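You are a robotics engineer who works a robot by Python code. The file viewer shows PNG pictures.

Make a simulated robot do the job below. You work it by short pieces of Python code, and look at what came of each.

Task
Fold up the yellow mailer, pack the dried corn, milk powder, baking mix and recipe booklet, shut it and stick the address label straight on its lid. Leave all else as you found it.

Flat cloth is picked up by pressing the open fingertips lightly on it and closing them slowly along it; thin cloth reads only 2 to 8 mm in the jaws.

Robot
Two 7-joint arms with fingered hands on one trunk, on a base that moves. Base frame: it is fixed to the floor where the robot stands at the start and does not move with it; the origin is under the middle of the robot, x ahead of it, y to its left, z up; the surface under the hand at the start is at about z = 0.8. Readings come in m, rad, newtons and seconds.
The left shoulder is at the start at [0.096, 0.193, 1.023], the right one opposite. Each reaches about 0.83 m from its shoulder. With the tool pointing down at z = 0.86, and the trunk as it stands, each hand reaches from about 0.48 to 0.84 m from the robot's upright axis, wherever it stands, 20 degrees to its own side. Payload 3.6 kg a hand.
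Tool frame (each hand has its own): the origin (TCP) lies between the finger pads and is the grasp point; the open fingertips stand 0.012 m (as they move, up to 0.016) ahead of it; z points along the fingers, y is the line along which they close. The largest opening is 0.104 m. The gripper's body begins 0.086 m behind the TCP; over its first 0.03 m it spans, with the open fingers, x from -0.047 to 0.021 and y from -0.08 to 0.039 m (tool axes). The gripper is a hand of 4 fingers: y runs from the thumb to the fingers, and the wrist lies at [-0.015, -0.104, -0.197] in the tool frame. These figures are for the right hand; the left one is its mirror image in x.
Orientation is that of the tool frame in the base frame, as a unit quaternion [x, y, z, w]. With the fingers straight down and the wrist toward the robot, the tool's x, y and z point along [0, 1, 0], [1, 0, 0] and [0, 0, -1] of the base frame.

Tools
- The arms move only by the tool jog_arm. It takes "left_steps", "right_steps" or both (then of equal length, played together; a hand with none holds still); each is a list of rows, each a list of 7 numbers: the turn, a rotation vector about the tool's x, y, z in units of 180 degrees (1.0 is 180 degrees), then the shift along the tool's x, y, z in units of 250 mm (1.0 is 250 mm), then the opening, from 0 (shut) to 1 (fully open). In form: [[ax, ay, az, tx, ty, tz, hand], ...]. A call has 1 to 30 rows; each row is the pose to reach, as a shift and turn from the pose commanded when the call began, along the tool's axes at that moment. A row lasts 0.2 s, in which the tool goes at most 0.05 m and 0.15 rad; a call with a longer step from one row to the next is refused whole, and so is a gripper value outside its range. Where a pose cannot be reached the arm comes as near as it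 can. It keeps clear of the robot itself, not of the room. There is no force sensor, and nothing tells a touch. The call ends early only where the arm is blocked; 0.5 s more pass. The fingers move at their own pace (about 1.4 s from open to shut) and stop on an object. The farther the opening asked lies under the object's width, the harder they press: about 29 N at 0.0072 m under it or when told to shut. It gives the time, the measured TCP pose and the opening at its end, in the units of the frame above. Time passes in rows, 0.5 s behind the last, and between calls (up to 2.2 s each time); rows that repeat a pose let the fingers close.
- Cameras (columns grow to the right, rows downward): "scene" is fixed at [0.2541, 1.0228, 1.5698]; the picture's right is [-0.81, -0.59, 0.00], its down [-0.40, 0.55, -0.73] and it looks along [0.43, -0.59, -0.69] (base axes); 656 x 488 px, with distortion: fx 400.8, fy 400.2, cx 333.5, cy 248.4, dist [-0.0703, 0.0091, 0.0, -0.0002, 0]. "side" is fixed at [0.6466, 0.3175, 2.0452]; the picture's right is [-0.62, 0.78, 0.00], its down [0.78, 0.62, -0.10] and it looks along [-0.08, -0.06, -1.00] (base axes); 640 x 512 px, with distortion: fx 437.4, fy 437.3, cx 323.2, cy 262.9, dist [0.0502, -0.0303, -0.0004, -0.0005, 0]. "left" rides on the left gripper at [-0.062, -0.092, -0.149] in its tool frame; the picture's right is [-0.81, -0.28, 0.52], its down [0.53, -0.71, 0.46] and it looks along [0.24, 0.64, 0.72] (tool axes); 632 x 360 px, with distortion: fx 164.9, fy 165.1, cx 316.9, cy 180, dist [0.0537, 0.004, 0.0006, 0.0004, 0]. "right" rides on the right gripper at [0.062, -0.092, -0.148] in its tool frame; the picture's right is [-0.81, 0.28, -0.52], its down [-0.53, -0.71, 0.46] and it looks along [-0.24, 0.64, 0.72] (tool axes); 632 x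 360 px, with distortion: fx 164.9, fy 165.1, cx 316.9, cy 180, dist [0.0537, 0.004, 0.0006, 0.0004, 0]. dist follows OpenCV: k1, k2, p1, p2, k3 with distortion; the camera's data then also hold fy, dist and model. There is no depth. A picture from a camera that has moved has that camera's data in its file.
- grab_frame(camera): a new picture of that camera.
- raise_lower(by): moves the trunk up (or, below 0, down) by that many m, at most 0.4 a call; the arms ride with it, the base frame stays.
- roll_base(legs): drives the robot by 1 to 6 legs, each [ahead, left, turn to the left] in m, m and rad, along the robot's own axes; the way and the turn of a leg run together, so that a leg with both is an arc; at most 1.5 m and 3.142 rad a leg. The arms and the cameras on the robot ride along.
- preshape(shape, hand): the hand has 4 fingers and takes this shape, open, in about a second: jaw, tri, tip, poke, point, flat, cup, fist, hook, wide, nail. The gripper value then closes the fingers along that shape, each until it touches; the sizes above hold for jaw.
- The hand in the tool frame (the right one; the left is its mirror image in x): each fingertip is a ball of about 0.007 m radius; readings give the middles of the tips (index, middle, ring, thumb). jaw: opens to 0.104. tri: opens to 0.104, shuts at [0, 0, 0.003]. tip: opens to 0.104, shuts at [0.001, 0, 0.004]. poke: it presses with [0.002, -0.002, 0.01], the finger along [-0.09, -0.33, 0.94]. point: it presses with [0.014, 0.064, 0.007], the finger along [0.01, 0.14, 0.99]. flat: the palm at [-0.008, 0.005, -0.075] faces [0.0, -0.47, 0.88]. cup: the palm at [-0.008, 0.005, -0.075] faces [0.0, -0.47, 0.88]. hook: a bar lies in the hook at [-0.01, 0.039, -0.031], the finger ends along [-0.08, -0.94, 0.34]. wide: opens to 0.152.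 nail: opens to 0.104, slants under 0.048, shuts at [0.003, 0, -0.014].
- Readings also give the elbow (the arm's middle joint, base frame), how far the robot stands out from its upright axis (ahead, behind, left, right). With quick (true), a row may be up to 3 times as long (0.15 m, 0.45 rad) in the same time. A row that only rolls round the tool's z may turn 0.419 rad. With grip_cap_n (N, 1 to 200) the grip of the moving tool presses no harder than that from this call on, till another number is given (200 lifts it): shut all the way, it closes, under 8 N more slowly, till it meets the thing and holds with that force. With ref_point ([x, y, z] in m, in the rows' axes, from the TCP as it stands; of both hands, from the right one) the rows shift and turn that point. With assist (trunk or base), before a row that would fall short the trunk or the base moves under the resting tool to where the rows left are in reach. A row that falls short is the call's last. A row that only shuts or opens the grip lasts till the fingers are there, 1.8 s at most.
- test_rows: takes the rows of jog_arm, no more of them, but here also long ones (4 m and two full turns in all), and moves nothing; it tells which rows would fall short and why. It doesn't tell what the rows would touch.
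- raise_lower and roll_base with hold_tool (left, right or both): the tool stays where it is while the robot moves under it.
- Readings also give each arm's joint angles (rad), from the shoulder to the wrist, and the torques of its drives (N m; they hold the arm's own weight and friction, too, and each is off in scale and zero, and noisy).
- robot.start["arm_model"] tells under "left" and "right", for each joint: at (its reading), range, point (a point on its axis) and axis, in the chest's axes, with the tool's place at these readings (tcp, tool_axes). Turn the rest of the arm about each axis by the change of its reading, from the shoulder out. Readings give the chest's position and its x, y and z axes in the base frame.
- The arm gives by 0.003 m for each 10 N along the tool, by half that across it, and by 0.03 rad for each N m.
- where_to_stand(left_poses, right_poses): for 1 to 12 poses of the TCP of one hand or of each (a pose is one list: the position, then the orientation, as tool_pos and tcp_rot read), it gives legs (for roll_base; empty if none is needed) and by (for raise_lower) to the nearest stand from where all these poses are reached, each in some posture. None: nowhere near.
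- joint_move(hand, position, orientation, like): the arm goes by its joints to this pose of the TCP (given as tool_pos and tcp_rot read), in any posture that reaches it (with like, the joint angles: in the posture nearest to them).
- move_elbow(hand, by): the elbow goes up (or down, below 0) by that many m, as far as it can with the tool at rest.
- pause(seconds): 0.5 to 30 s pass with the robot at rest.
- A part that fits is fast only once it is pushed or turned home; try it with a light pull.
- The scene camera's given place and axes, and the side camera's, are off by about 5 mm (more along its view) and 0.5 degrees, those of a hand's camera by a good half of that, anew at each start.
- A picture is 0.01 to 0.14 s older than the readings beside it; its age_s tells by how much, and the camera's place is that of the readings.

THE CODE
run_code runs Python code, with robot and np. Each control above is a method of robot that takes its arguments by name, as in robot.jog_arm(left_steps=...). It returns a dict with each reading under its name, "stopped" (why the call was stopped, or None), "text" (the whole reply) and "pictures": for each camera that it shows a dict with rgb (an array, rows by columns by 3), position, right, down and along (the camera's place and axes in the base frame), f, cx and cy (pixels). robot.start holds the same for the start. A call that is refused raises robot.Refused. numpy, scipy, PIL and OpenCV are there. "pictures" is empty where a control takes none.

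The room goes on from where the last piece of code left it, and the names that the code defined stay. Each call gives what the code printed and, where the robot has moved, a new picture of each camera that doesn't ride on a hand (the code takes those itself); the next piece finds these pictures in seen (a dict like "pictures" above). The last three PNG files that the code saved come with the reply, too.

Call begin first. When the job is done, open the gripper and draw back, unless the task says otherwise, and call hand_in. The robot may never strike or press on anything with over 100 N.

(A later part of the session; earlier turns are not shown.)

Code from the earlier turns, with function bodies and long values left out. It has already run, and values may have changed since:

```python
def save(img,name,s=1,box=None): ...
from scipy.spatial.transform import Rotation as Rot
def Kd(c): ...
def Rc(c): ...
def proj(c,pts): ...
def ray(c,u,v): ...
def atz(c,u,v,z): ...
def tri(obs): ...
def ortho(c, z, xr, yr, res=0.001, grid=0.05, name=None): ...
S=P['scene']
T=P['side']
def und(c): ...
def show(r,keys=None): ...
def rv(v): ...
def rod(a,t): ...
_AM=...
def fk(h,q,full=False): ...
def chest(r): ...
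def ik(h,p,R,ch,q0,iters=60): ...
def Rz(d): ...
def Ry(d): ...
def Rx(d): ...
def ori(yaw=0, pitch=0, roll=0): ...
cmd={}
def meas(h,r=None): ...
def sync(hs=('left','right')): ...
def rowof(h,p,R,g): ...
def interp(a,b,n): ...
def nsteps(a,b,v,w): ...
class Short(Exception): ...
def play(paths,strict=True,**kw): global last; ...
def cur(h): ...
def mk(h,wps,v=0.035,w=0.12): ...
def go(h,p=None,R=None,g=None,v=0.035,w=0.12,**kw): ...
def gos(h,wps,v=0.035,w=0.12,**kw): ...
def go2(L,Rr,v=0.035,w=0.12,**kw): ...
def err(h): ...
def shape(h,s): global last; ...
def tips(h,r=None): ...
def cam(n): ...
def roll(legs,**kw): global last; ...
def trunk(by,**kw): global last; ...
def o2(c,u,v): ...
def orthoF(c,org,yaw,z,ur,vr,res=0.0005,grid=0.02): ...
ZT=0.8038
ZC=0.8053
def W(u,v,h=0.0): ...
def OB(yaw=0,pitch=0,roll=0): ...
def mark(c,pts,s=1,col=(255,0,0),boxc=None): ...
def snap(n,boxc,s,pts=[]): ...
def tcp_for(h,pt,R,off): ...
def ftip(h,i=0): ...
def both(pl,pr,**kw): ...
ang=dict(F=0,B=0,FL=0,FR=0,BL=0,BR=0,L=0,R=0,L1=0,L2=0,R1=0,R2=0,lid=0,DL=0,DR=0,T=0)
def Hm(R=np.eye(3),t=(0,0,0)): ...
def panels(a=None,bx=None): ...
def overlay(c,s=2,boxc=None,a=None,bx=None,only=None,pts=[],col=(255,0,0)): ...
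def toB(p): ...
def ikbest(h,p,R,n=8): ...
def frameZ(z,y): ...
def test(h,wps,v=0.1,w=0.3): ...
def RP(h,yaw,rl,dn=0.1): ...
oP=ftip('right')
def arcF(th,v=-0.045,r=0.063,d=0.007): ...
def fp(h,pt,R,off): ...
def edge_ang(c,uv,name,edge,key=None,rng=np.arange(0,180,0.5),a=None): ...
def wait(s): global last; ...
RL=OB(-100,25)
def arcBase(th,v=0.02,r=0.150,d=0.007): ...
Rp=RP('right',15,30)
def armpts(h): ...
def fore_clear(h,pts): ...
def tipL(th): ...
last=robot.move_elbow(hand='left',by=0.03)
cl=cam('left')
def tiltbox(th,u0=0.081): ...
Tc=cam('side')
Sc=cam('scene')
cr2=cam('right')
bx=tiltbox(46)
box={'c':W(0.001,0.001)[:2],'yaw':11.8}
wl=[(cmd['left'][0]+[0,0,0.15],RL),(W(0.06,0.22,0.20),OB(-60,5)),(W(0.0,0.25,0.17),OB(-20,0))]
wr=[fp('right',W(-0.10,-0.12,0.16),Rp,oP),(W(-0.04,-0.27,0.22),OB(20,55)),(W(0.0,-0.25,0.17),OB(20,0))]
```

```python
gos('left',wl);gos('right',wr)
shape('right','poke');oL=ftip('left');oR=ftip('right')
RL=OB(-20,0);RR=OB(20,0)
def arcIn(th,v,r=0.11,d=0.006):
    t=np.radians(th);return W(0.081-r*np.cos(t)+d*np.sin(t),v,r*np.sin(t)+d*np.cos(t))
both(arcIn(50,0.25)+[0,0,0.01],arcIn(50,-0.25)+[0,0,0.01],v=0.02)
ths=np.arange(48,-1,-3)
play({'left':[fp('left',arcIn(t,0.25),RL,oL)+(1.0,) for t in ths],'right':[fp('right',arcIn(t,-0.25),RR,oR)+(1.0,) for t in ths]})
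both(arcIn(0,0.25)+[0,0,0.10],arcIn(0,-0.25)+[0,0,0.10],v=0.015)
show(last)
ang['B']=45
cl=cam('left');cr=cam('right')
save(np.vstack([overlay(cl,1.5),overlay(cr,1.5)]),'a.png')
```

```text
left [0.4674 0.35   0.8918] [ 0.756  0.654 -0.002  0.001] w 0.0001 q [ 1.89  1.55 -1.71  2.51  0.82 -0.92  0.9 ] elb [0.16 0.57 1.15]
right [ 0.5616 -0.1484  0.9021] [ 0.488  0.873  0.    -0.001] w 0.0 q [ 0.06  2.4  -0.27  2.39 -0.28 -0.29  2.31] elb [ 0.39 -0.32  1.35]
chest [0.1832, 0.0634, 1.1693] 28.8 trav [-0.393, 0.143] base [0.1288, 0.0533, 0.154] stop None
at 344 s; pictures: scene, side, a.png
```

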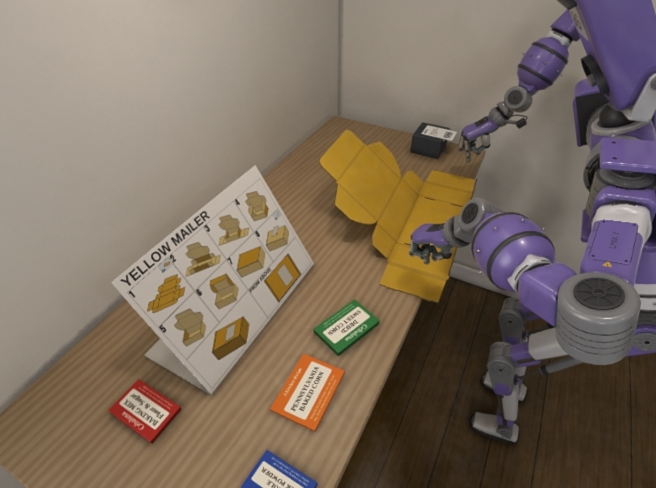

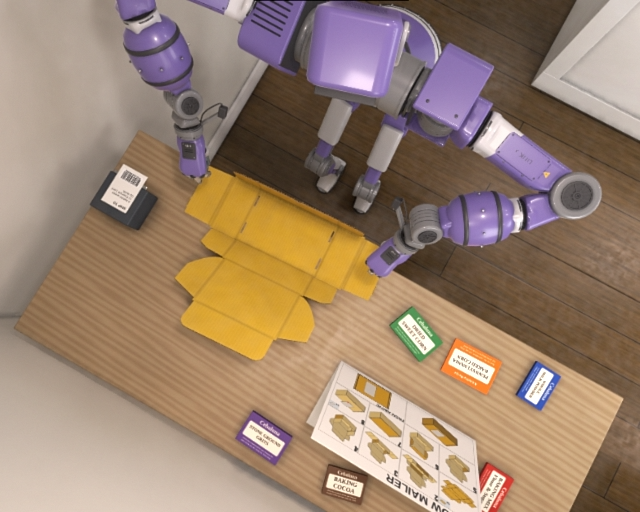

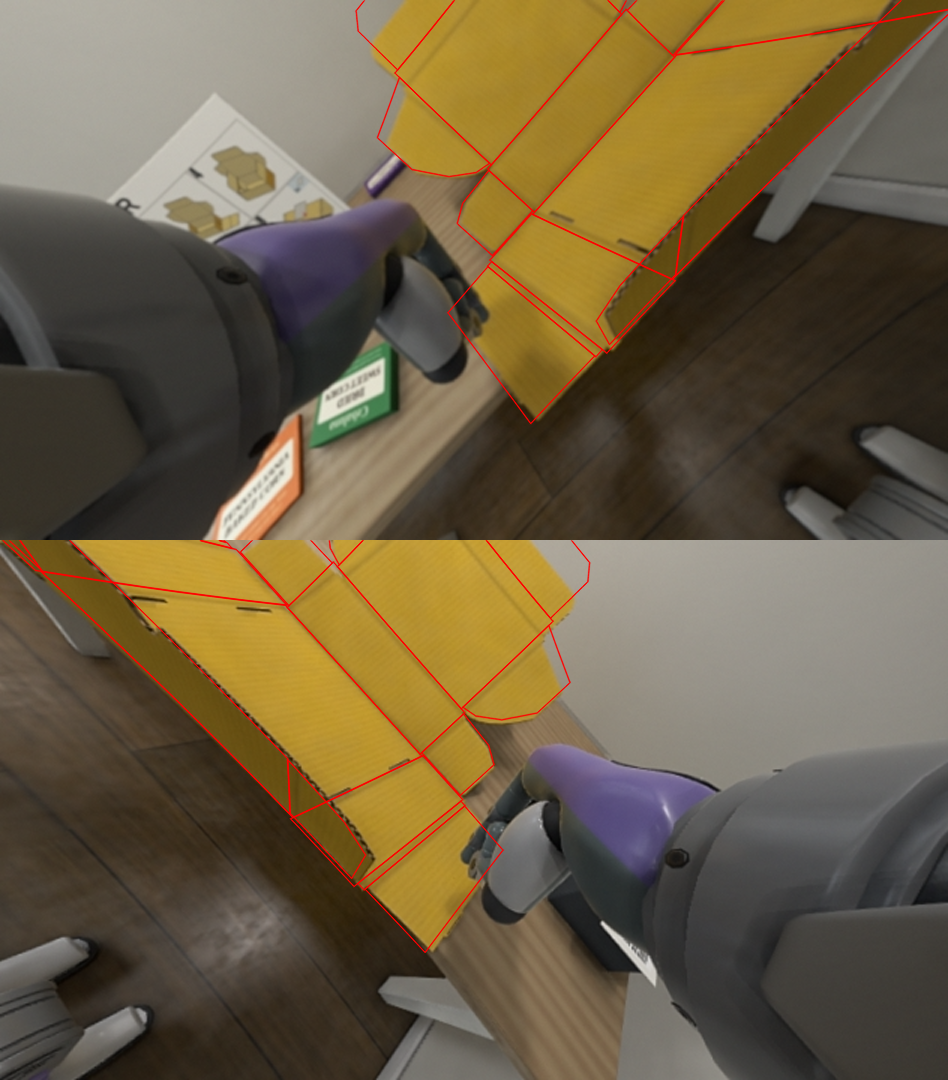

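```python
print('wall foot',[np.round(atz(T,u,v,0.0),3) for u,v in [(212,160),(303,10)]],[np.round(atz(T,u,v,0.1),3) for u,v in [(199,160),(291,10)]],[np.round(atz(S,u,v,0.0),3) for u,v in [(442,274),(500,292)]])
print('table corners',[np.round(atz(T,u,v,ZT),3) for u,v in [(140,129),(15,328),(623,398)]])
cardpts={}
for k,(a,b) in {'botR':((313.6,264.4),(341.5,361)),'topR':((255.4,165),(311,438)),'botL':((211.6,394.4),(476,441))}.items():
    p,e=tri([(S,*a),(T,*b)]);cardpts[k]=p;print(k,np.round(p,3),np.round(toB(p),3),e)
TR=np.array([[0,0.0795,1.0342,36.8],[0.08,0.066,1.1063,32.9],[0.144,0.053,1.17,28.7],[0.16,0.0511,1.1844,27.6],[0.24,0.02,1.2721,17.1]])
def chest_at(x,y,hd,d):
    cx,cz,pt=[np.interp(d,TR[:,0],TR[:,i]) for i in (1,2,3)]
    return np.array([x,y,0])+Rz(hd)@np.array([cx,0,cz]),Rz(hd)@Ry(pt)
seeds=[[1.4,1.07,-0.85,2.1,1.45,-1.2,-0.1],[1.6,1.1,-1.2,2.1,0.9,-1.1,0.7],[1.5,0.6,-1.2,1.1,2.3,-1.1,-1.5],[1,0.8,-0.5,1.2,1,-1,0.5],[0.8,0.6,-0.5,1.2,0,0.8,0],[0.5,0.8,-1.3,1.7,-2,-1.2,1.7]]
def ikm(h,p,R,ch,sd=None):
    best=None;m=_AM[h]['rng']
    for q0 in (sd or seeds):
        q,e,el=ik(h,p,R,ch,q0,40)
        mg=np.minimum(q-m[:,0],m[:,1]-q).min()
        if e>1e-3: mg=-e*10
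        if best is None or mg>best[0]: best=(round(float(mg),2),np.round(q,2),np.round(toB(el),2))
    return best
def push_pose(th,r=0.092,v=0.106,phi=18,al=35,d=0.006,h='left',off=None):
    s=1 if h=='left' else -1
    t=np.radians(th);Rb=Rz(box['yaw']);er=Rb@[np.cos(t),0,np.sin(t)];n=Rb@[-np.sin(t),0,np.cos(t)];ev=Rb@[0,-s,0]
    ph=np.radians(phi);a=np.radians(al)
    inw=np.cos(ph)*ev-np.sin(ph)*er
    z=np.cos(a)*inw+np.sin(a)*n;y=np.sin(a)*inw-np.cos(a)*n
    R=frameZ(z,y);pt=W(0.081,s*v,0)+r*er-d*n
    off=np.array([-s*0.006,0.0578,0.003]) if off is None else off
    return pt-R@off,R
for bu,bv,hd,d in [(-0.42,0,0,0.144),(-0.36,0,0,0.144),(-0.36,0.05,-15,0.144),(-0.36,0.08,-25,0.144),(-0.40,0.08,-25,0.144),(-0.40,0.08,-25,0.08),(-0.36,0.12,-35,0.144),(-0.40,0.12,-35,0.1)]:
    bp=W(bu,bv);ch=chest_at(bp[0],bp[1],box['yaw']+hd,d)
    print((bu,bv,hd,d),'L',[ikm('left',*push_pose(th),ch)[0] for th in (42,70,110)],ikm('left',*push_pose(42),ch)[1:],'R',[ikm('right',W(0.0,-0.03,0.01),OB(yw),ch)[0] for yw in (15,30,45,60,90)])
```

```text
wall foot [array([ 0.432, -0.531,  0.   ]), array([-0.427, -0.661,  0.   ])] [array([ 0.48 , -0.535,  0.1  ]), array([-0.339, -0.657,  0.1  ])] [array([ 0.644, -0.502,  0.   ]), array([ 0.343, -0.562,  0.   ])]
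table corners [array([ 0.576, -0.418,  0.804]), array([ 1.222, -0.312,  0.804]), array([0.333, 1.111, 0.804])]
botR [0.735 0.452 0.808] [0.255 0.298 0.003] [array([0.3, 0. ]), array([-0. ,  0.3])]
topR [0.883 0.472 1.069] [0.404 0.286 0.264] [array([-0.,  0.]), array([ 0., -0.])]
botL [0.673 0.865 0.812] [0.279 0.714 0.006] [array([-0.2, -0. ]), array([-0. , -0.2])]
(-0.42, 0, 0, 0.144) L [-0.09, 0.57, 0.76] (array([ 1.51,  0.41, -0.8 ,  0.39, -0.99,  1.81, -2.65]), array([-0.07,  0.27,  0.24])) R [0.28, 0.29, 0.34, 0.41, 0.62]
(-0.36, 0, 0, 0.144) L [0.42, 0.5, 0.67] (array([ 1.3 ,  0.68, -0.9 ,  0.96,  2.35, -1.59,  0.62]), array([-0.09,  0.37,  0.19])) R [0.11, 0.11, 0.15, 0.21, 0.39]
(-0.36, 0.05, -15, 0.144) L [0.54, 0.73, 0.48] (array([ 0.83,  0.87, -0.38,  1.31, -0.87,  1.46, -2.39]), array([-0.09,  0.42,  0.16])) R [0.21, 0.23, 0.29, 0.36, 0.57]
(-0.36, 0.08, -25, 0.144) L [0.61, 0.62, 0.39] (array([ 0.48,  0.91, -0.04,  1.45, -0.87,  1.39, -2.37]), array([-0.09,  0.44,  0.16])) R [0.3, 0.34, 0.4, 0.49, 0.72]
(-0.4, 0.08, -25, 0.144) L [0.55, 0.65, 0.51] (array([ 0.7 ,  0.91, -0.19,  1.25, -0.86,  1.46, -2.41]), array([-0.09,  0.42,  0.17])) R [0.44, 0.48, 0.56, 0.65, 0.78]
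(-0.4, 0.08, -25, 0.08) L [0.53, 0.59, 0.34] (array([ 0.67,  0.93,  0.05,  1.47,  2.24, -1.48,  0.95]), array([-0.1 ,  0.43,  0.11])) R [0.32, 0.36, 0.43, 0.52, 0.76]
(-0.36, 0.12, -35, 0.144) L [0.62, 0.6, 0.31] (array([ 0.16,  0.92,  0.23,  1.57, -0.81,  1.28, -2.38]), array([-0.08,  0.46,  0.17])) R [0.41, 0.46, 0.54, 0.65, 0.72]
(-0.4, 0.12, -35, 0.1) L [0.52, 0.59, 0.3] (array([ 0.31,  0.98,  0.26,  1.53,  2.34, -1.34,  0.86]), array([-0.08,  0.46,  0.14])) R [0.47, 0.53, 0.62, 0.73, 0.64]
at 344 s; pictures: none, as the robot has not moved
```

```python
def drive_to(x,y,hd,**kw):
    bx_,by_,bh=last['robot x, y, heading'];d=Rz(-np.degrees(bh))@np.array([x-bx_,y-by_,0]);dh=np.radians(hd)-bh
    legs=[]
    if np.hypot(d[0],d[1])>0.004: legs.append([float(d[0]),float(d[1]),0])
    if abs(dh)>0.01: legs.append([0,0,float(dh)])
    return roll(legs,**kw)
def elbow(h,by):
    global last
    last=robot.move_elbow(hand=h,by=by);print(h,'elbow',last[h+'_elbow'],last[h+'_joint angles'],last['stopped'])
go2((W(0.03,0.26,0.17),OB(-30)),(W(0.03,-0.23,0.17),OB(30)))
elbow('right',-0.2)
bp=W(-0.40,0.08)
bx_,by_,bh=last['robot x, y, heading']
roll([[0,0,np.radians(box['yaw']-25)-bh]])
drive_to(bp[0],bp[1],box['yaw']-25)
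show(last);print(toB(cmd['left'][0]),toB(cmd['right'][0]))
```

```text
right elbow [0.386, -0.2972, 1.3695] [0.07, 2.468, -0.038, 2.18, -0.674, 0.056, 2.766] None
base [0.1333, 0.0545, -0.233] None
base [0.136, 0.11, -0.231] None
left [0.616  0.2507 0.9506] [ 0.908  0.42   0.    -0.001] w 0.0001 q [ 2.01  1.47 -1.55  2.28  1.29 -0.94  0.42] elb [0.38 0.56 1.16]
right [ 0.5276 -0.2286  0.9585] [ 0.575  0.818  0.001 -0.002] w 0.0 q [ 0.07  2.47 -0.04  2.18 -0.67  0.06  2.76] elb [ 0.24 -0.32  1.37]
chest [0.1866, 0.0937, 1.1692] 28.8 trav [-0.393, 0.143] base [0.136, 0.11, -0.231] stop None
[0.09765255 0.12456666 0.1453    ] [-0.08689428 -0.32652703  0.1532    ]
at 349 s; pictures: scene, side
```

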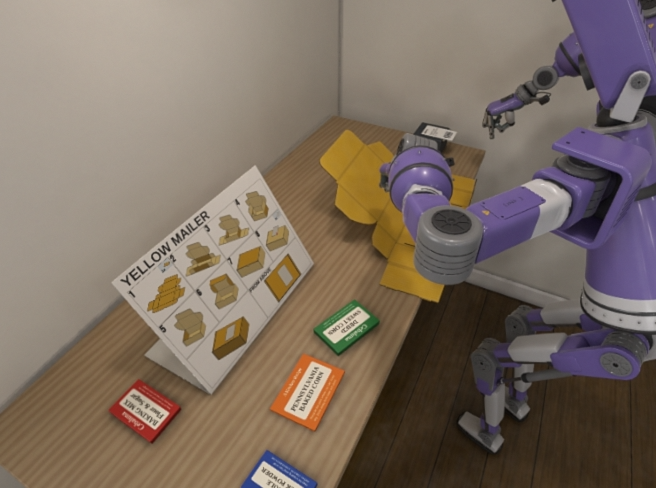

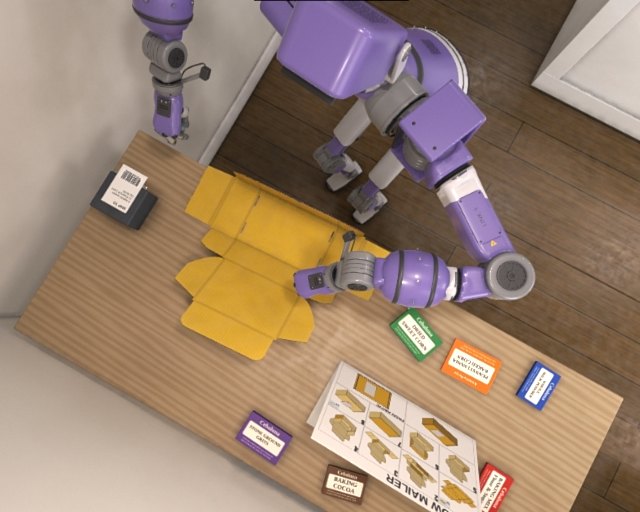

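```python
def jmove(h,p,R,like=None):
    global last
    kw={} if like is None else {'like':[float(x) for x in like]}
    last=robot.joint_move(hand=h,position=[float(x) for x in p],orientation=[float(x) for x in Rot.from_matrix(R).as_quat()],**kw)
    print(h,'jmove',last['stopped'],last[h+'_joint angles']);sync([h])
tp=W(-0.03,-0.25,0.19);b=ikm('right',tp,OB(25),chest(last),[[1.7,0.9,-1.1,2.1,1.0,-1.4,0.8]]);print(b)
jmove('right',tp,OB(25),b[1])
go('left',W(0.06,0.25,0.17),OB(-70))
shape('right','jaw');go('right',g=0.7)
Rh=OB(30,-1.5)
wr=[(W(0.0,-0.04,0.13),Rh),(W(0.0,-0.04,0.02),Rh)]
test('right',wr)
shape('left','jaw')
p42,R42=push_pose(40,d=0.012);pre,_=push_pose(40,v=0.23,r=0.115,d=0.014)
wl=[(pre+[0,0,0.10],R42),(pre,R42),(p42,R42)]+[push_pose(t) for t in range(45,111,10)]
test('left',wl);print(toB(pre),toB(p42))
```

```text
(0.43, array([ 1.72,  1.04, -1.03,  2.08,  1.45, -1.22,  0.12]), array([-0.37, -0.43,  0.31]))
right jmove None [1.681, 1.016, -0.972, 2.075, 1.44, -1.257, 0.115]
5 every row is in reach
right fingertips at the last pose, as now bent (base frame): [[0.584, 0.105, 0.821], [0.594, 0.091, 0.821], [0.606, 0.08, 0.825], [0.522, 0.042, 0.824]]
18 every row is in reach
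left fingertips at the last pose, as now bent (base frame): [[0.583, 0.225, 0.896], [0.587, 0.231, 0.88], [0.589, 0.24, 0.866], [0.48, 0.27, 0.886]]
[0.1528245  0.26572139 0.10155306] [0.1339199  0.14172139 0.08830104]
at 358 s; pictures: scene, side
```

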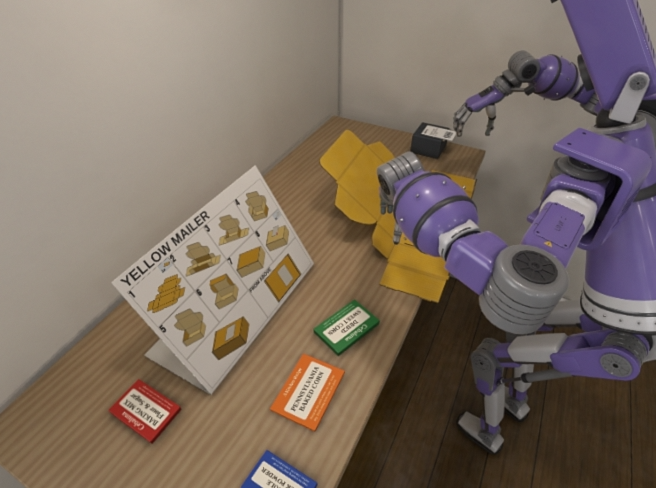

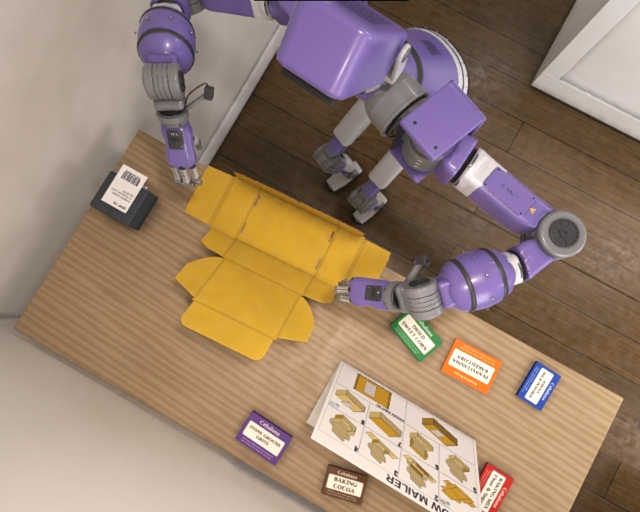

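```python
Rh=OB(20,-2)
gos('right',[(W(-0.012,-0.02,0.13),Rh),(W(-0.012,-0.02,0.02),Rh)])
go('right',W(-0.012,-0.02,0.004),v=0.005);print(err('right'),toB(tips('right')))
gos('left',wl[:2],v=0.025)
print(toB(tips('left')),err('left'),last['left_joint angles'],toB(last['left_elbow']))
cl=cam('left');cr=cam('right');ang['B']=43;ang['lid']=-2
save(np.vstack([overlay(cl,1.5,pts=tips('left')),overlay(cr,1.5,pts=tips('left'))]),'a.png')
```

```text
(array([1.7, 2.3, 4.8]), array([ 0.7, -1.1, -0.2])) [[ 0.02846429  0.00222784  0.0045013 ]
 [ 0.03294338 -0.01433403  0.00511146]
 [ 0.04094727 -0.02877844  0.00857508]
 [-0.05106051 -0.03308365  0.00641059]]
[[0.17670885 0.23223168 0.06588175]
 [0.16603259 0.23524132 0.05348702]
 [0.15564726 0.24400535 0.04201546]
 [0.128614   0.2995817  0.14673644]] (array([-0.7,  1.7,  1. ]), array([ 0.1, -0.4,  0. ])) [1.105, 1.075, -0.792, 0.653, 2.634, -1.792, 0.417] [-0.04643634  0.42069013  0.2284    ]
at 370 s; pictures: scene, side, a.png
```

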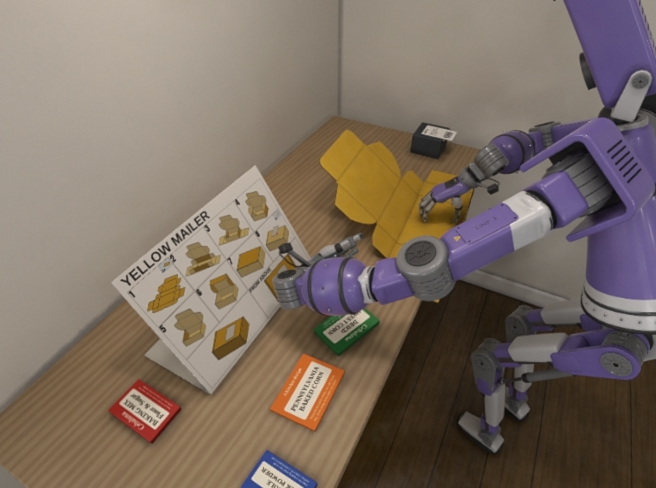

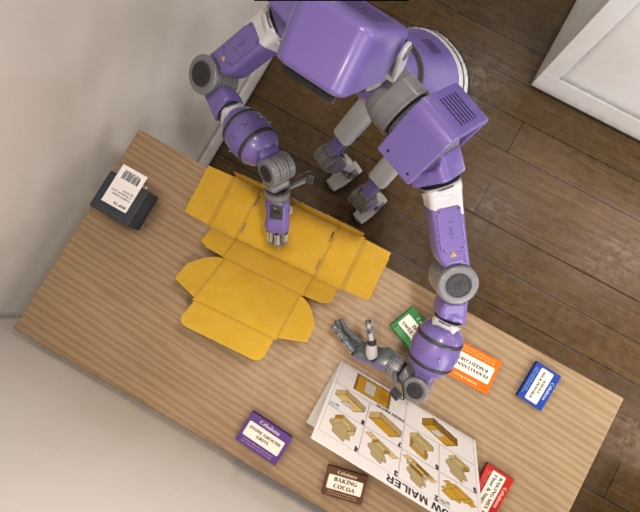

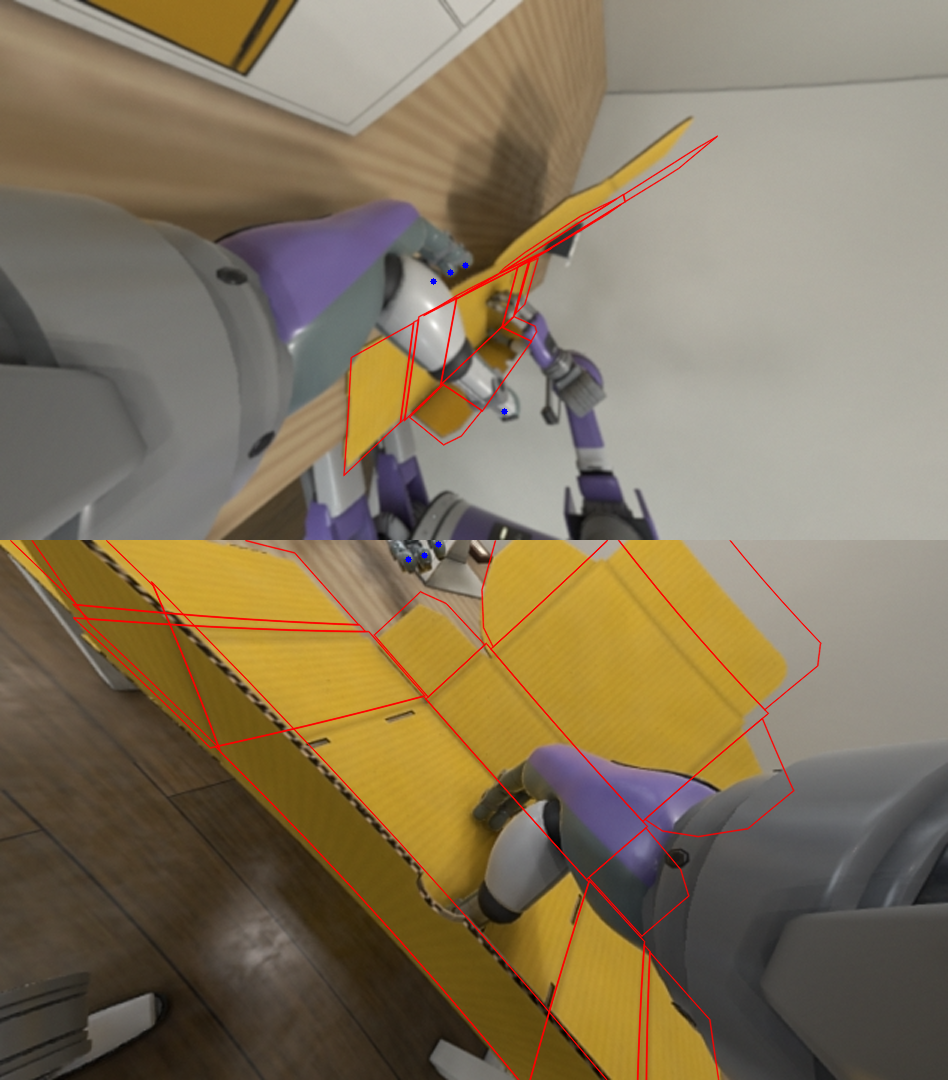

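```python
print(edge_ang(cl,np.array([692,118])/1.5,'T',(3,4),key='B'),edge_ang(cr,np.array([700,665-540])/1.5,'T',(0,5),key='B'),edge_ang(cr,np.array([520,688-540])/1.5,'B',(1,2),key='B'),edge_ang(cl,np.array([560,207])/1.5,'DL',(2,3),key='B'))
pa,Ra=push_pose(37,r=0.115,v=0.22,d=0.012,phi=22)
go('left',pa,Ra,v=0.01)
pb,Rb=push_pose(37,r=0.100,v=0.16,d=0.011,phi=22)
go('left',pb,Rb,v=0.01)
print(toB(tips('left')),err('left'),last['left_joint torques'])
cl=cam('left');cr=cam('right');ang['B']=38
save(np.vstack([overlay(cl,1.5,pts=tips('left'),only=['B','lid','T','BL','DL']),overlay(cr,1.5,pts=tips('left'),only=['B','lid','T','BL','DL'])]),'a.png')
```

```text
(np.float64(38.5), np.float64(0.2)) (np.float64(39.5), np.float64(0.6)) (np.float64(96.5), np.float64(0.4)) (np.float64(37.5), np.float64(36.3))
[[0.16522784 0.16050061 0.0536614 ]
 [0.15403218 0.16458799 0.04205879]
 [0.14350211 0.17436279 0.03157877]
 [0.12577016 0.22692633 0.13978535]] (array([-1.1,  0.1,  0.6]), array([-0.2,  0. ,  0. ])) [9.94, 12.27, 4.77, 0.98, 1.0, -0.36, -0.02]
at 374 s; pictures: scene, side, a.png
```

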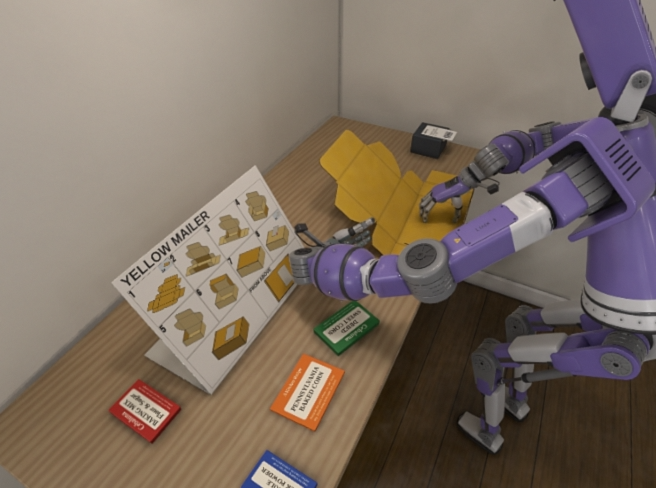

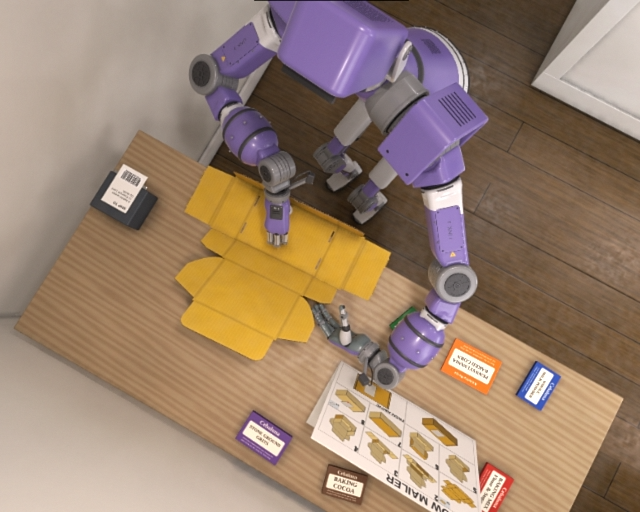

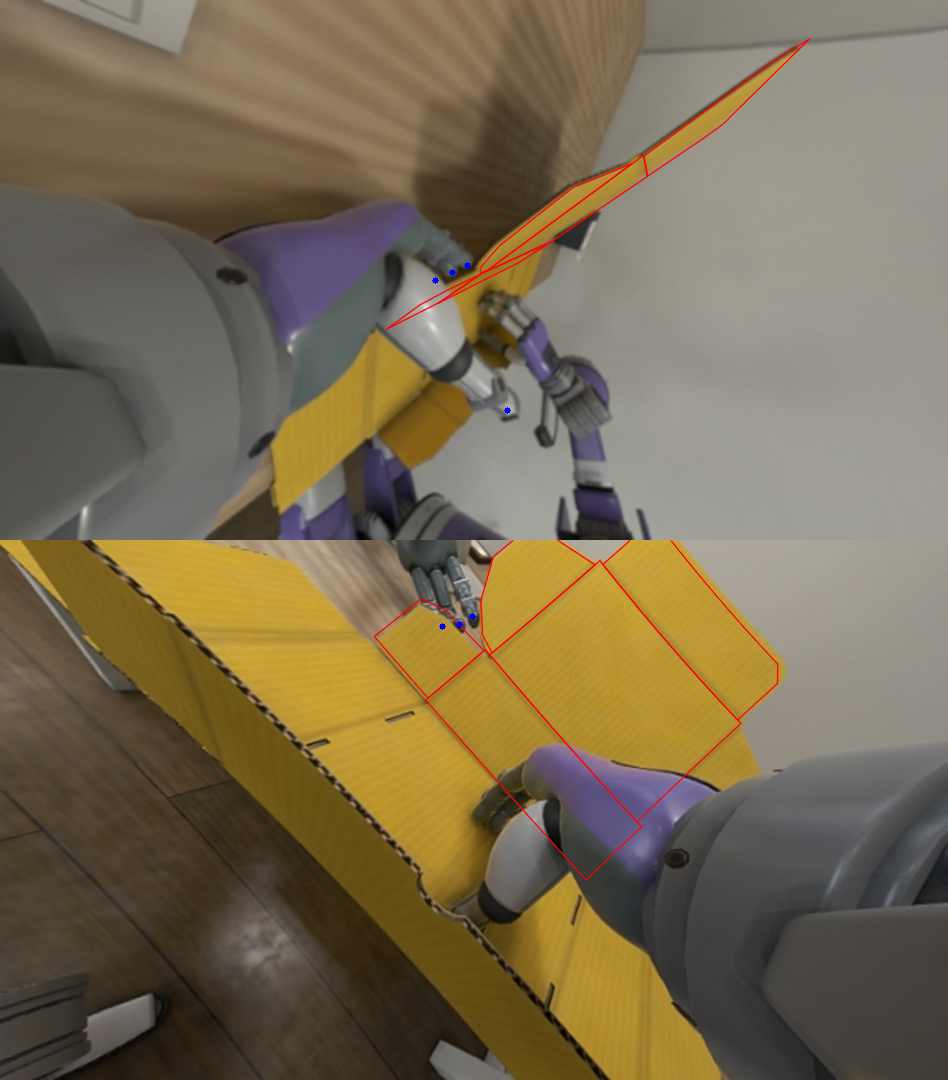

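```python
go('left',*push_pose(39,r=0.094,v=0.102,d=0.010,phi=20),v=0.01)
print(toB(tips('left')),err('left'),last['left_joint torques'])
gos('left',[push_pose(t,r=0.092-0.008*min(1,(t-42)/25),v=0.102,phi=18,d=0.007) for t in np.arange(42,76,3)],v=0.01)
print(toB(tips('left')),err('left'),last['left_joint torques'],err('right'))
cl=cam('left');cr=cam('right');ang['B']=75;ang['lid']=0
save(np.vstack([overlay(cl,1.5,pts=tips('left'),only=['B','lid','T','BL','DL']),overlay(cr,1.5,pts=tips('left'),only=['B','lid','T','BL','DL','base'])]),'a.png')
```

```text
[[0.15932947 0.10106177 0.0545265 ]
 [0.14848096 0.10464802 0.04243854]
 [0.13813952 0.11395831 0.03136457]
 [0.11540864 0.16853569 0.13762193]] (array([ 0.6, -0.9,  1.4]), array([-0.2, -0.1, -0.4])) [9.78, 11.64, 5.46, 1.88, 1.03, -0.31, 0.0]
[[0.10417448 0.10422559 0.08206535]
 [0.1070777  0.10674541 0.0641059 ]
 [0.1055061  0.11365382 0.04868144]
 [0.02346583 0.16943134 0.11899696]] (array([ 1.5, -0.1,  0.2]), array([-0. , -0.3,  0. ])) [5.87, 11.9, 4.97, 2.16, 0.73, -0.93, -0.1] (array([0.8, 1. , 5.5]), array([ 0.7, -1.4, -0.2]))
at 381 s; pictures: scene, side, a.png
```

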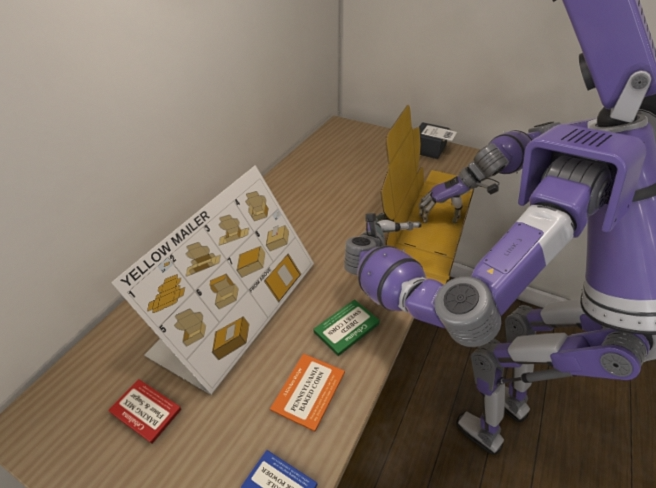

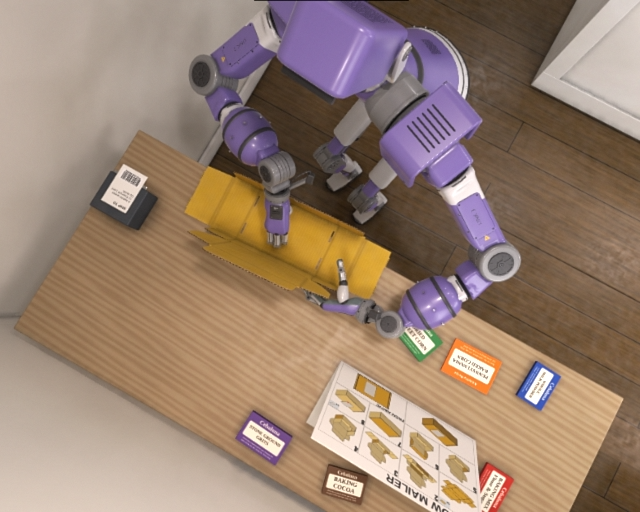

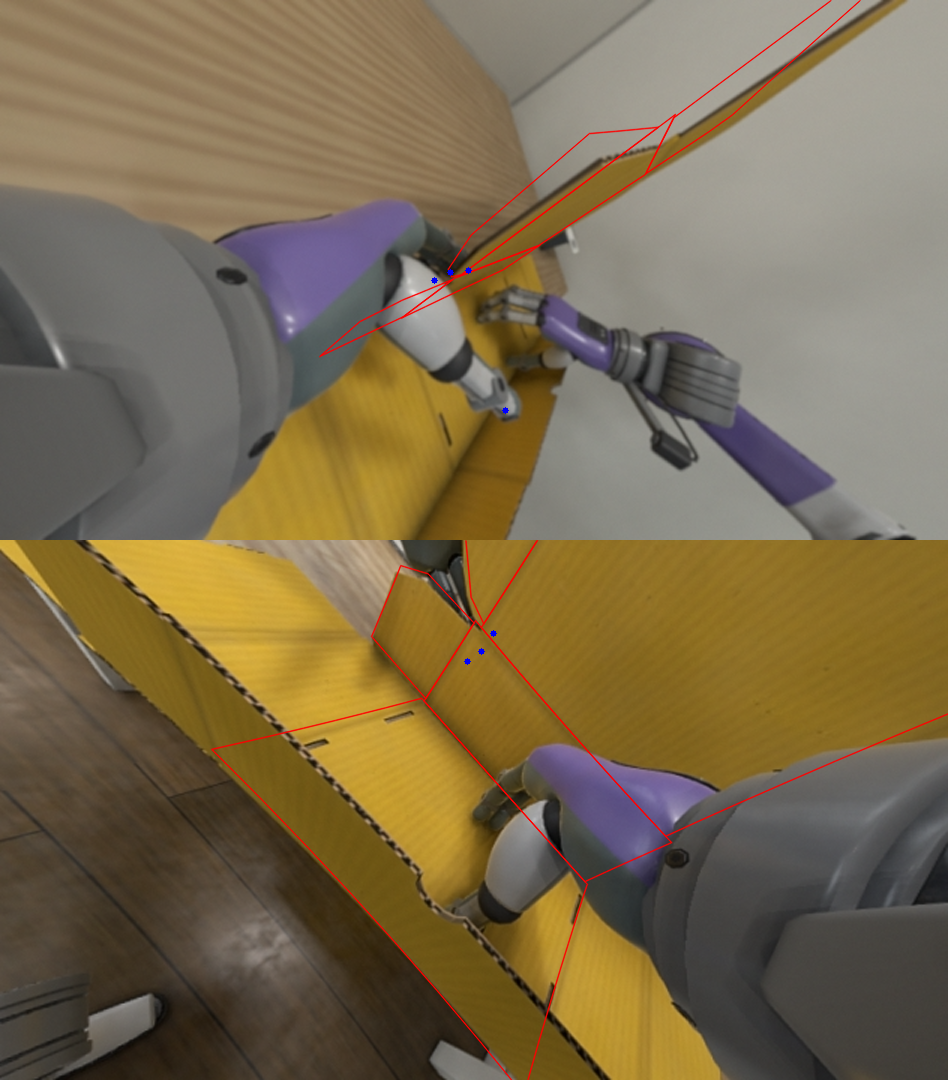

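```python
def pp(t,**k): return push_pose(t,r=0.082,v=0.102,phi=18,d=0.006,**k)
gos('left',[pp(t) for t in np.arange(78,97,3)],v=0.01);wait(8)
gos('left',[pp(t) for t in np.arange(98,109,2)],v=0.01)
print(toB(tips('left')),err('left'),last['left_joint torques'],err('right'))
cl=cam('left');cr=cam('right');ang['B']=108
save(np.vstack([overlay(cl,1.5,pts=tips('left'),only=['B','lid','T','BL','DL']),overlay(cr,1.5,pts=tips('left'),only=['B','lid','T','BL','DL','base'])]),'a.png')
```

```text
[[ 0.05463451  0.10522038  0.0794115 ]
 [ 0.06746     0.10555357  0.06453952]
 [ 0.07396206  0.11407692  0.05121527]
 [-0.03328239  0.16938696  0.06622979]] (array([ 0.4, -0.1,  0.6]), array([0. , 0.1, 0.2])) [1.66, 8.65, 4.2, 2.91, 0.49, -0.66, -0.02] (array([1.2, 2.5, 6. ]), array([ 0.7, -1.4, -0.2]))
at 395 s; pictures: scene, side, a.png
```

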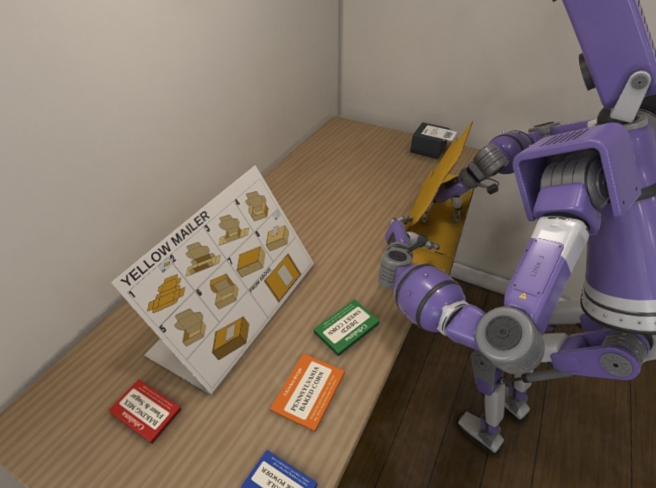

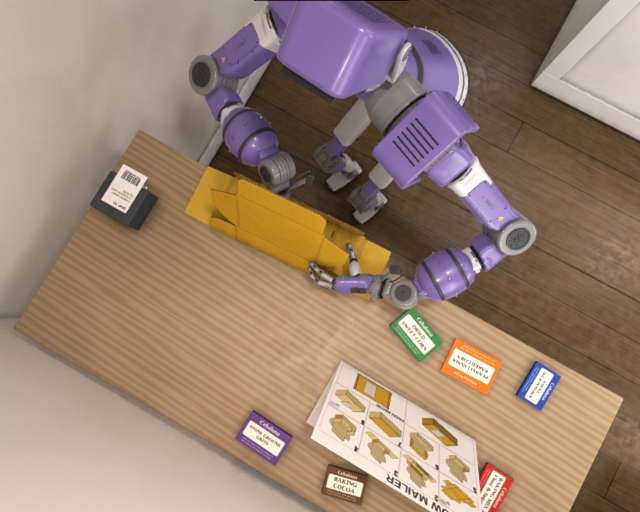

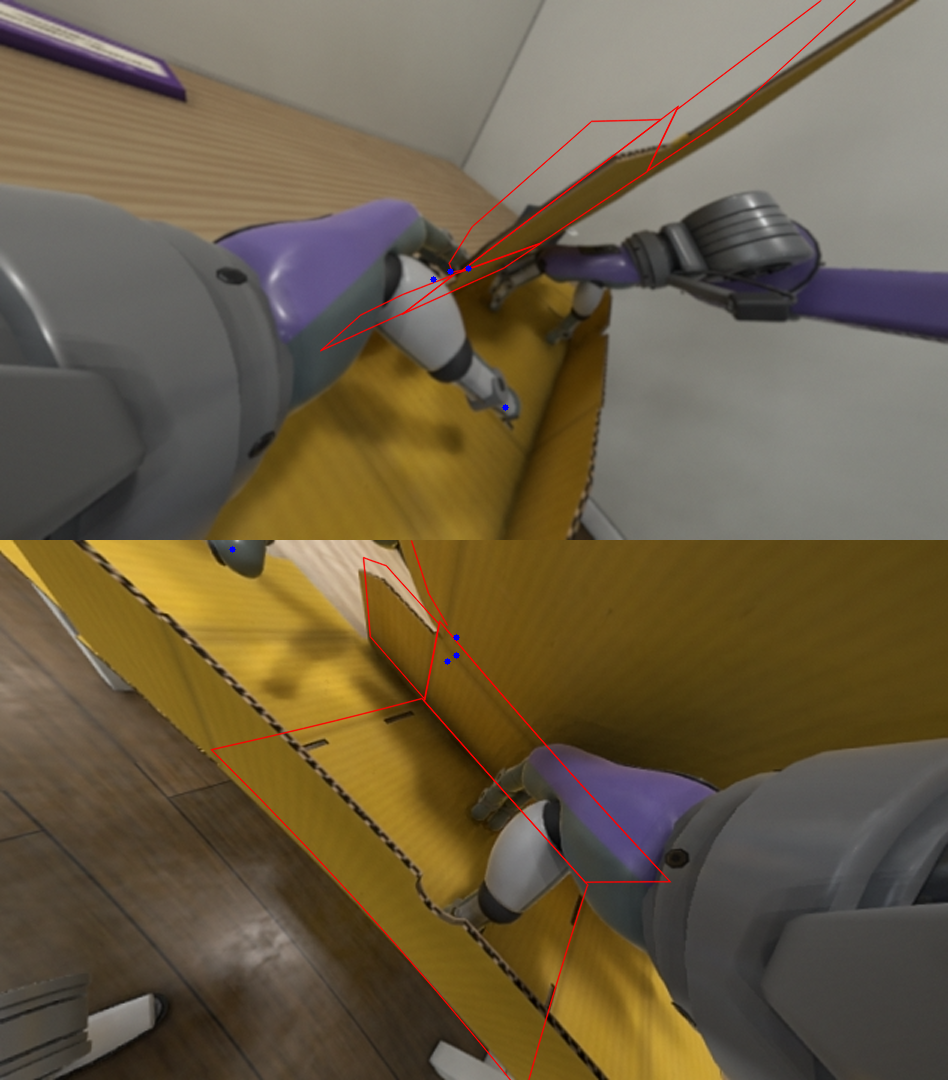

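```python
wait(15)
gos('left',[pp(t) for t in np.arange(104,67,-3)],v=0.01)
wait(5)
cl=cam('left');cr=cam('right');ang['B']=90
save(np.vstack([overlay(cl,1.5,pts=tips('left'),only=['B','lid','T','BL','DL']),overlay(cr,1.5,pts=tips('left'),only=['B','lid','T','BL','DL','base'])]),'a.png')
```

```text
at 420 s; pictures: scene, side, a.png
```

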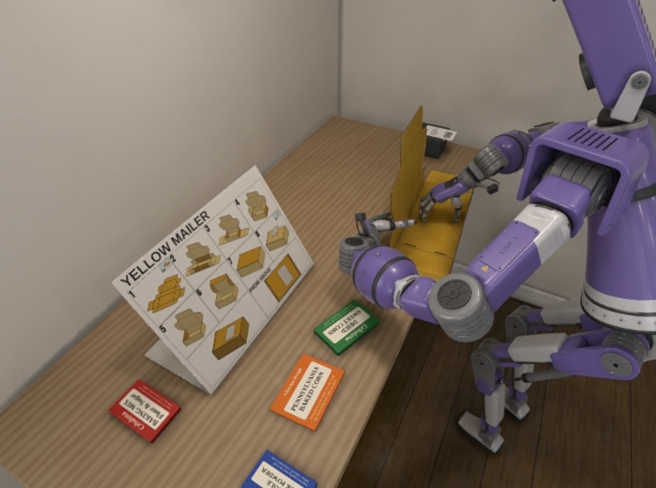

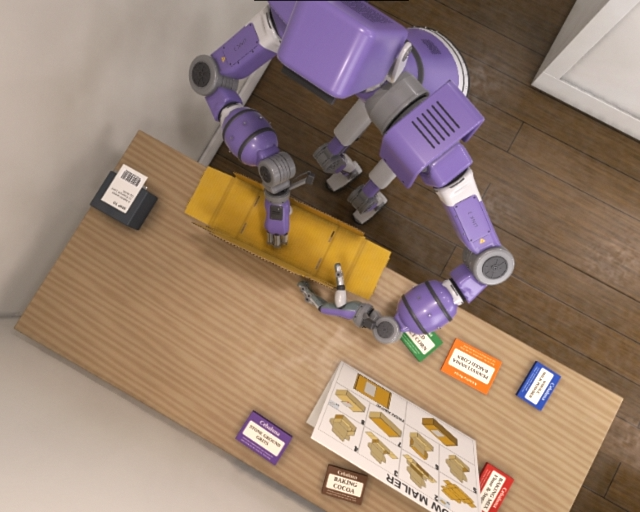

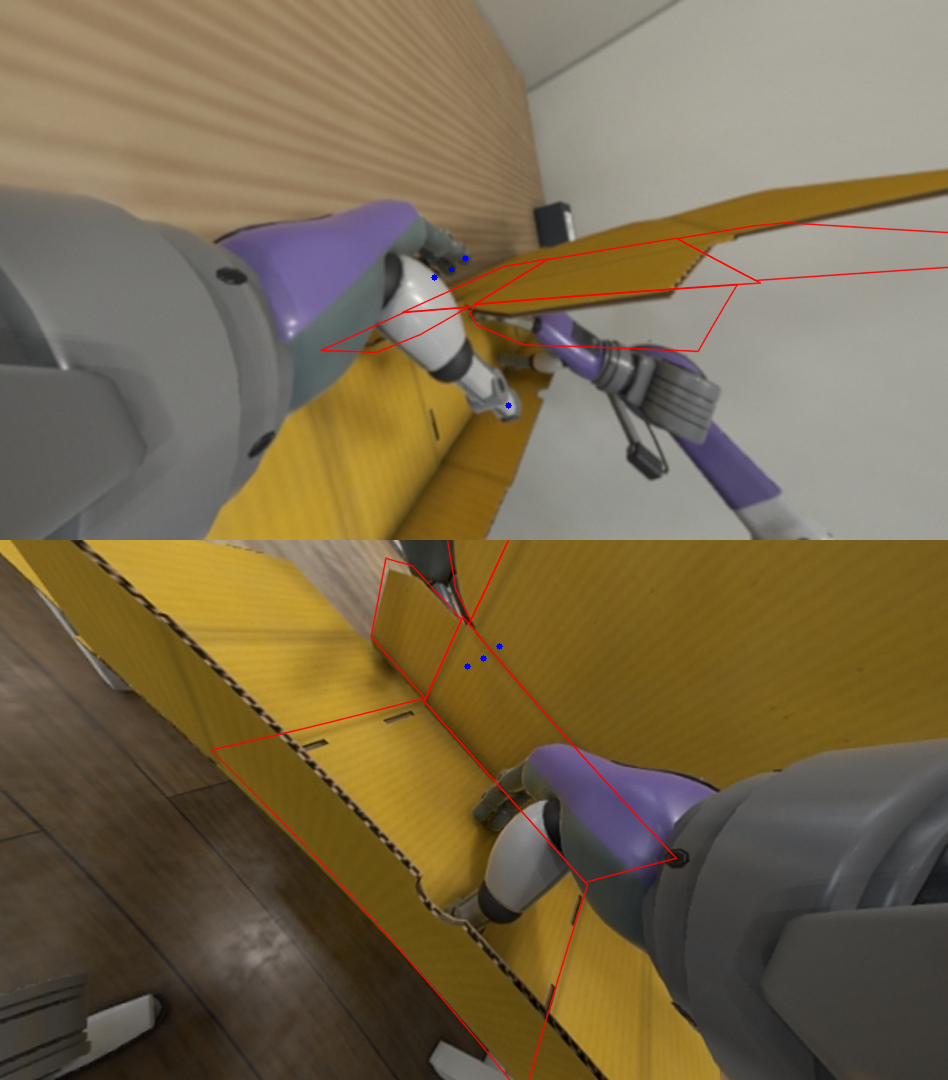

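```python
print(edge_ang(cl,np.array([672,292])/1.5,'DL',(3,4),key='B'),edge_ang(cl,np.array([900,197])/1.5,'T',(4,5),key='B'))
gos('left',[pp(t) for t in np.arange(75,111,2.5)],v=0.01)
wait(30)
gos('left',[pp(t) for t in np.arange(106,71,-3)],v=0.01)
wait(5)
cl=cam('left');cr=cam('right');ang['B']=90
save(np.vstack([overlay(cl,1.5,pts=tips('left'),only=['B','lid','T','BL','DL']),overlay(cr,1.5,pts=tips('left'),only=['B','lid','T','BL','DL','base','F'])]),'a.png')
```

```text
(np.float64(84.5), np.float64(1.6)) (np.float64(84.5), np.float64(2.1))
at 463 s; pictures: scene, side, a.png
```

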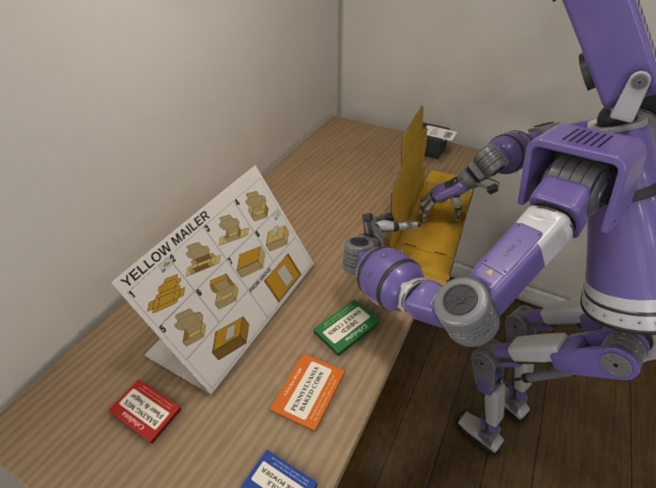

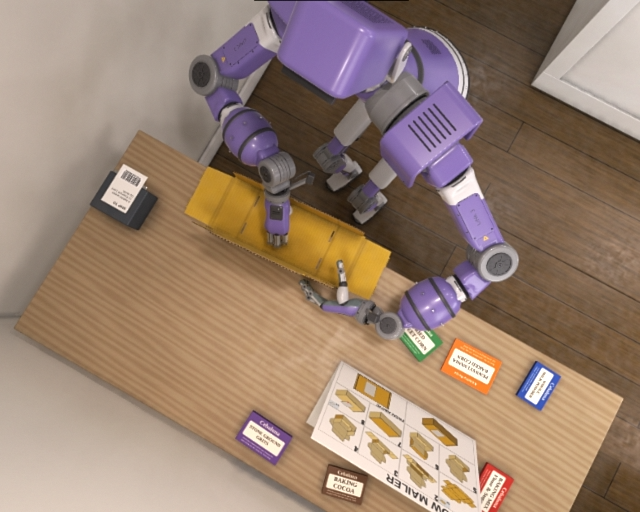

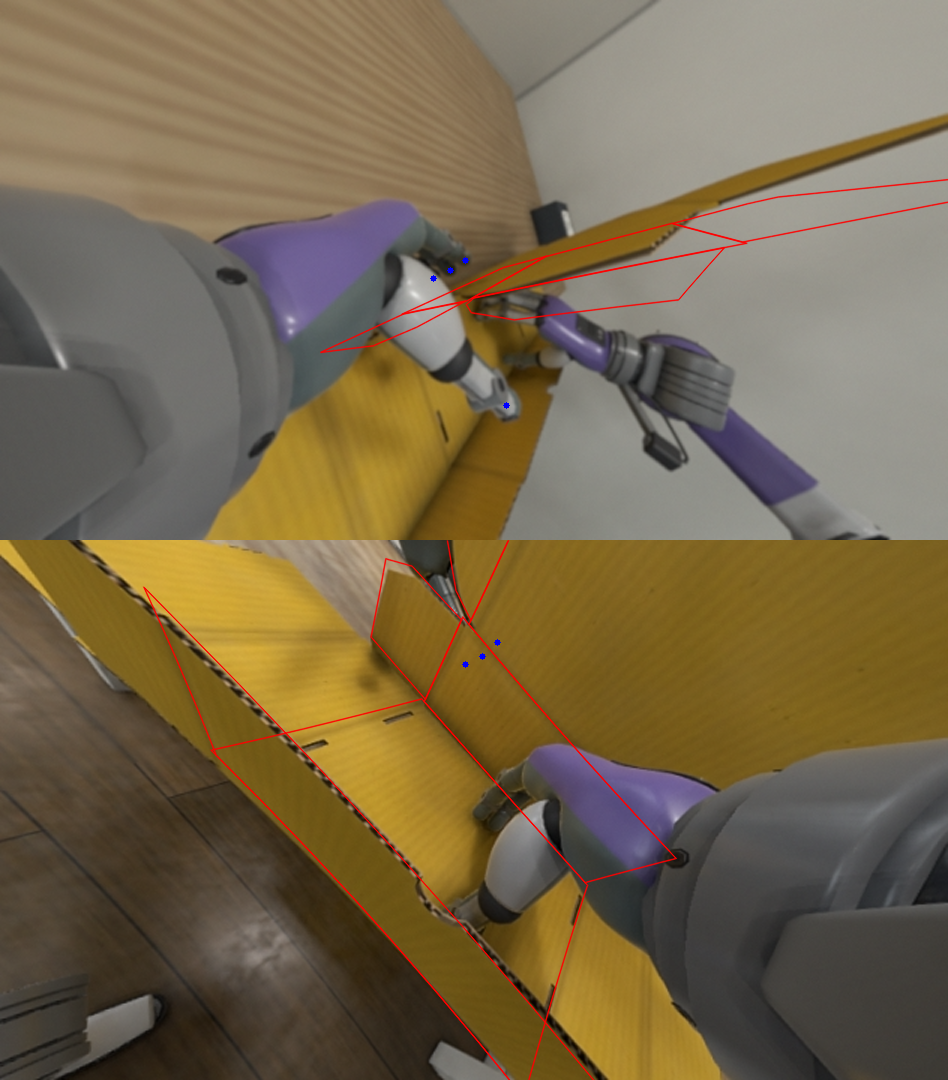

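```python
go('right',W(-0.012,-0.02,0.025),v=0.008)
go('right',g=0.4)
Rh=OB(70,0,-20)
go('right',W(-0.010,-0.03,0.03),Rh,v=0.01,w=0.08)
t=toB(tips('right'));print(t)
go('right',cmd['right'][0]-[0,0,t[:,2].min()-0.0045+0.006],v=0.005);print(err('right'),toB(tips('right')))
gos('left',[pp(t) for t in np.arange(75,116,2.5)],v=0.01)
print(toB(tips('left')),err('left'),last['left_joint torques'],err('right'))
cl=cam('left');cr=cam('right');ang['B']=116
save(np.vstack([overlay(cl,1.5,pts=tips('left'),only=['B','lid','T','BL','DL']),overlay(cr,1.5,pts=tips('left'),only=['B','lid','T','BL','DL','base'])]),'a.png')
```

```text
[[-0.0034288   0.0007626   0.02373574]
 [ 0.01147411 -0.00569634  0.03004805]
 [ 0.02375006 -0.00918244  0.03859897]
 [-0.01784112 -0.0548947   0.0266615 ]]
(array([0.8, 3.5, 5.2]), array([ 0.9, -0.6, -0. ])) [[-0.00300585  0.00019173  0.00609822]
 [ 0.01219628 -0.00490388  0.01092318]
 [ 0.02441596 -0.00845273  0.0195287 ]
 [-0.01699248 -0.05412285  0.00681959]]
[[ 0.04605543  0.10376541  0.07584739]
 [ 0.06040349  0.10462434  0.06292743]
 [ 0.06838394  0.11319127  0.04998563]
 [-0.04003347  0.16764727  0.05117254]] (array([ 1.1, -0.7,  0.3]), array([-0.2, -0.2,  0.1])) [1.88, 9.11, 4.34, 2.96, 0.61, -0.46, 0.03] (array([0.8, 2.9, 7. ]), array([ 1.2, -0.8, -0.1]))
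at 476 s; pictures: scene, side, a.png
```

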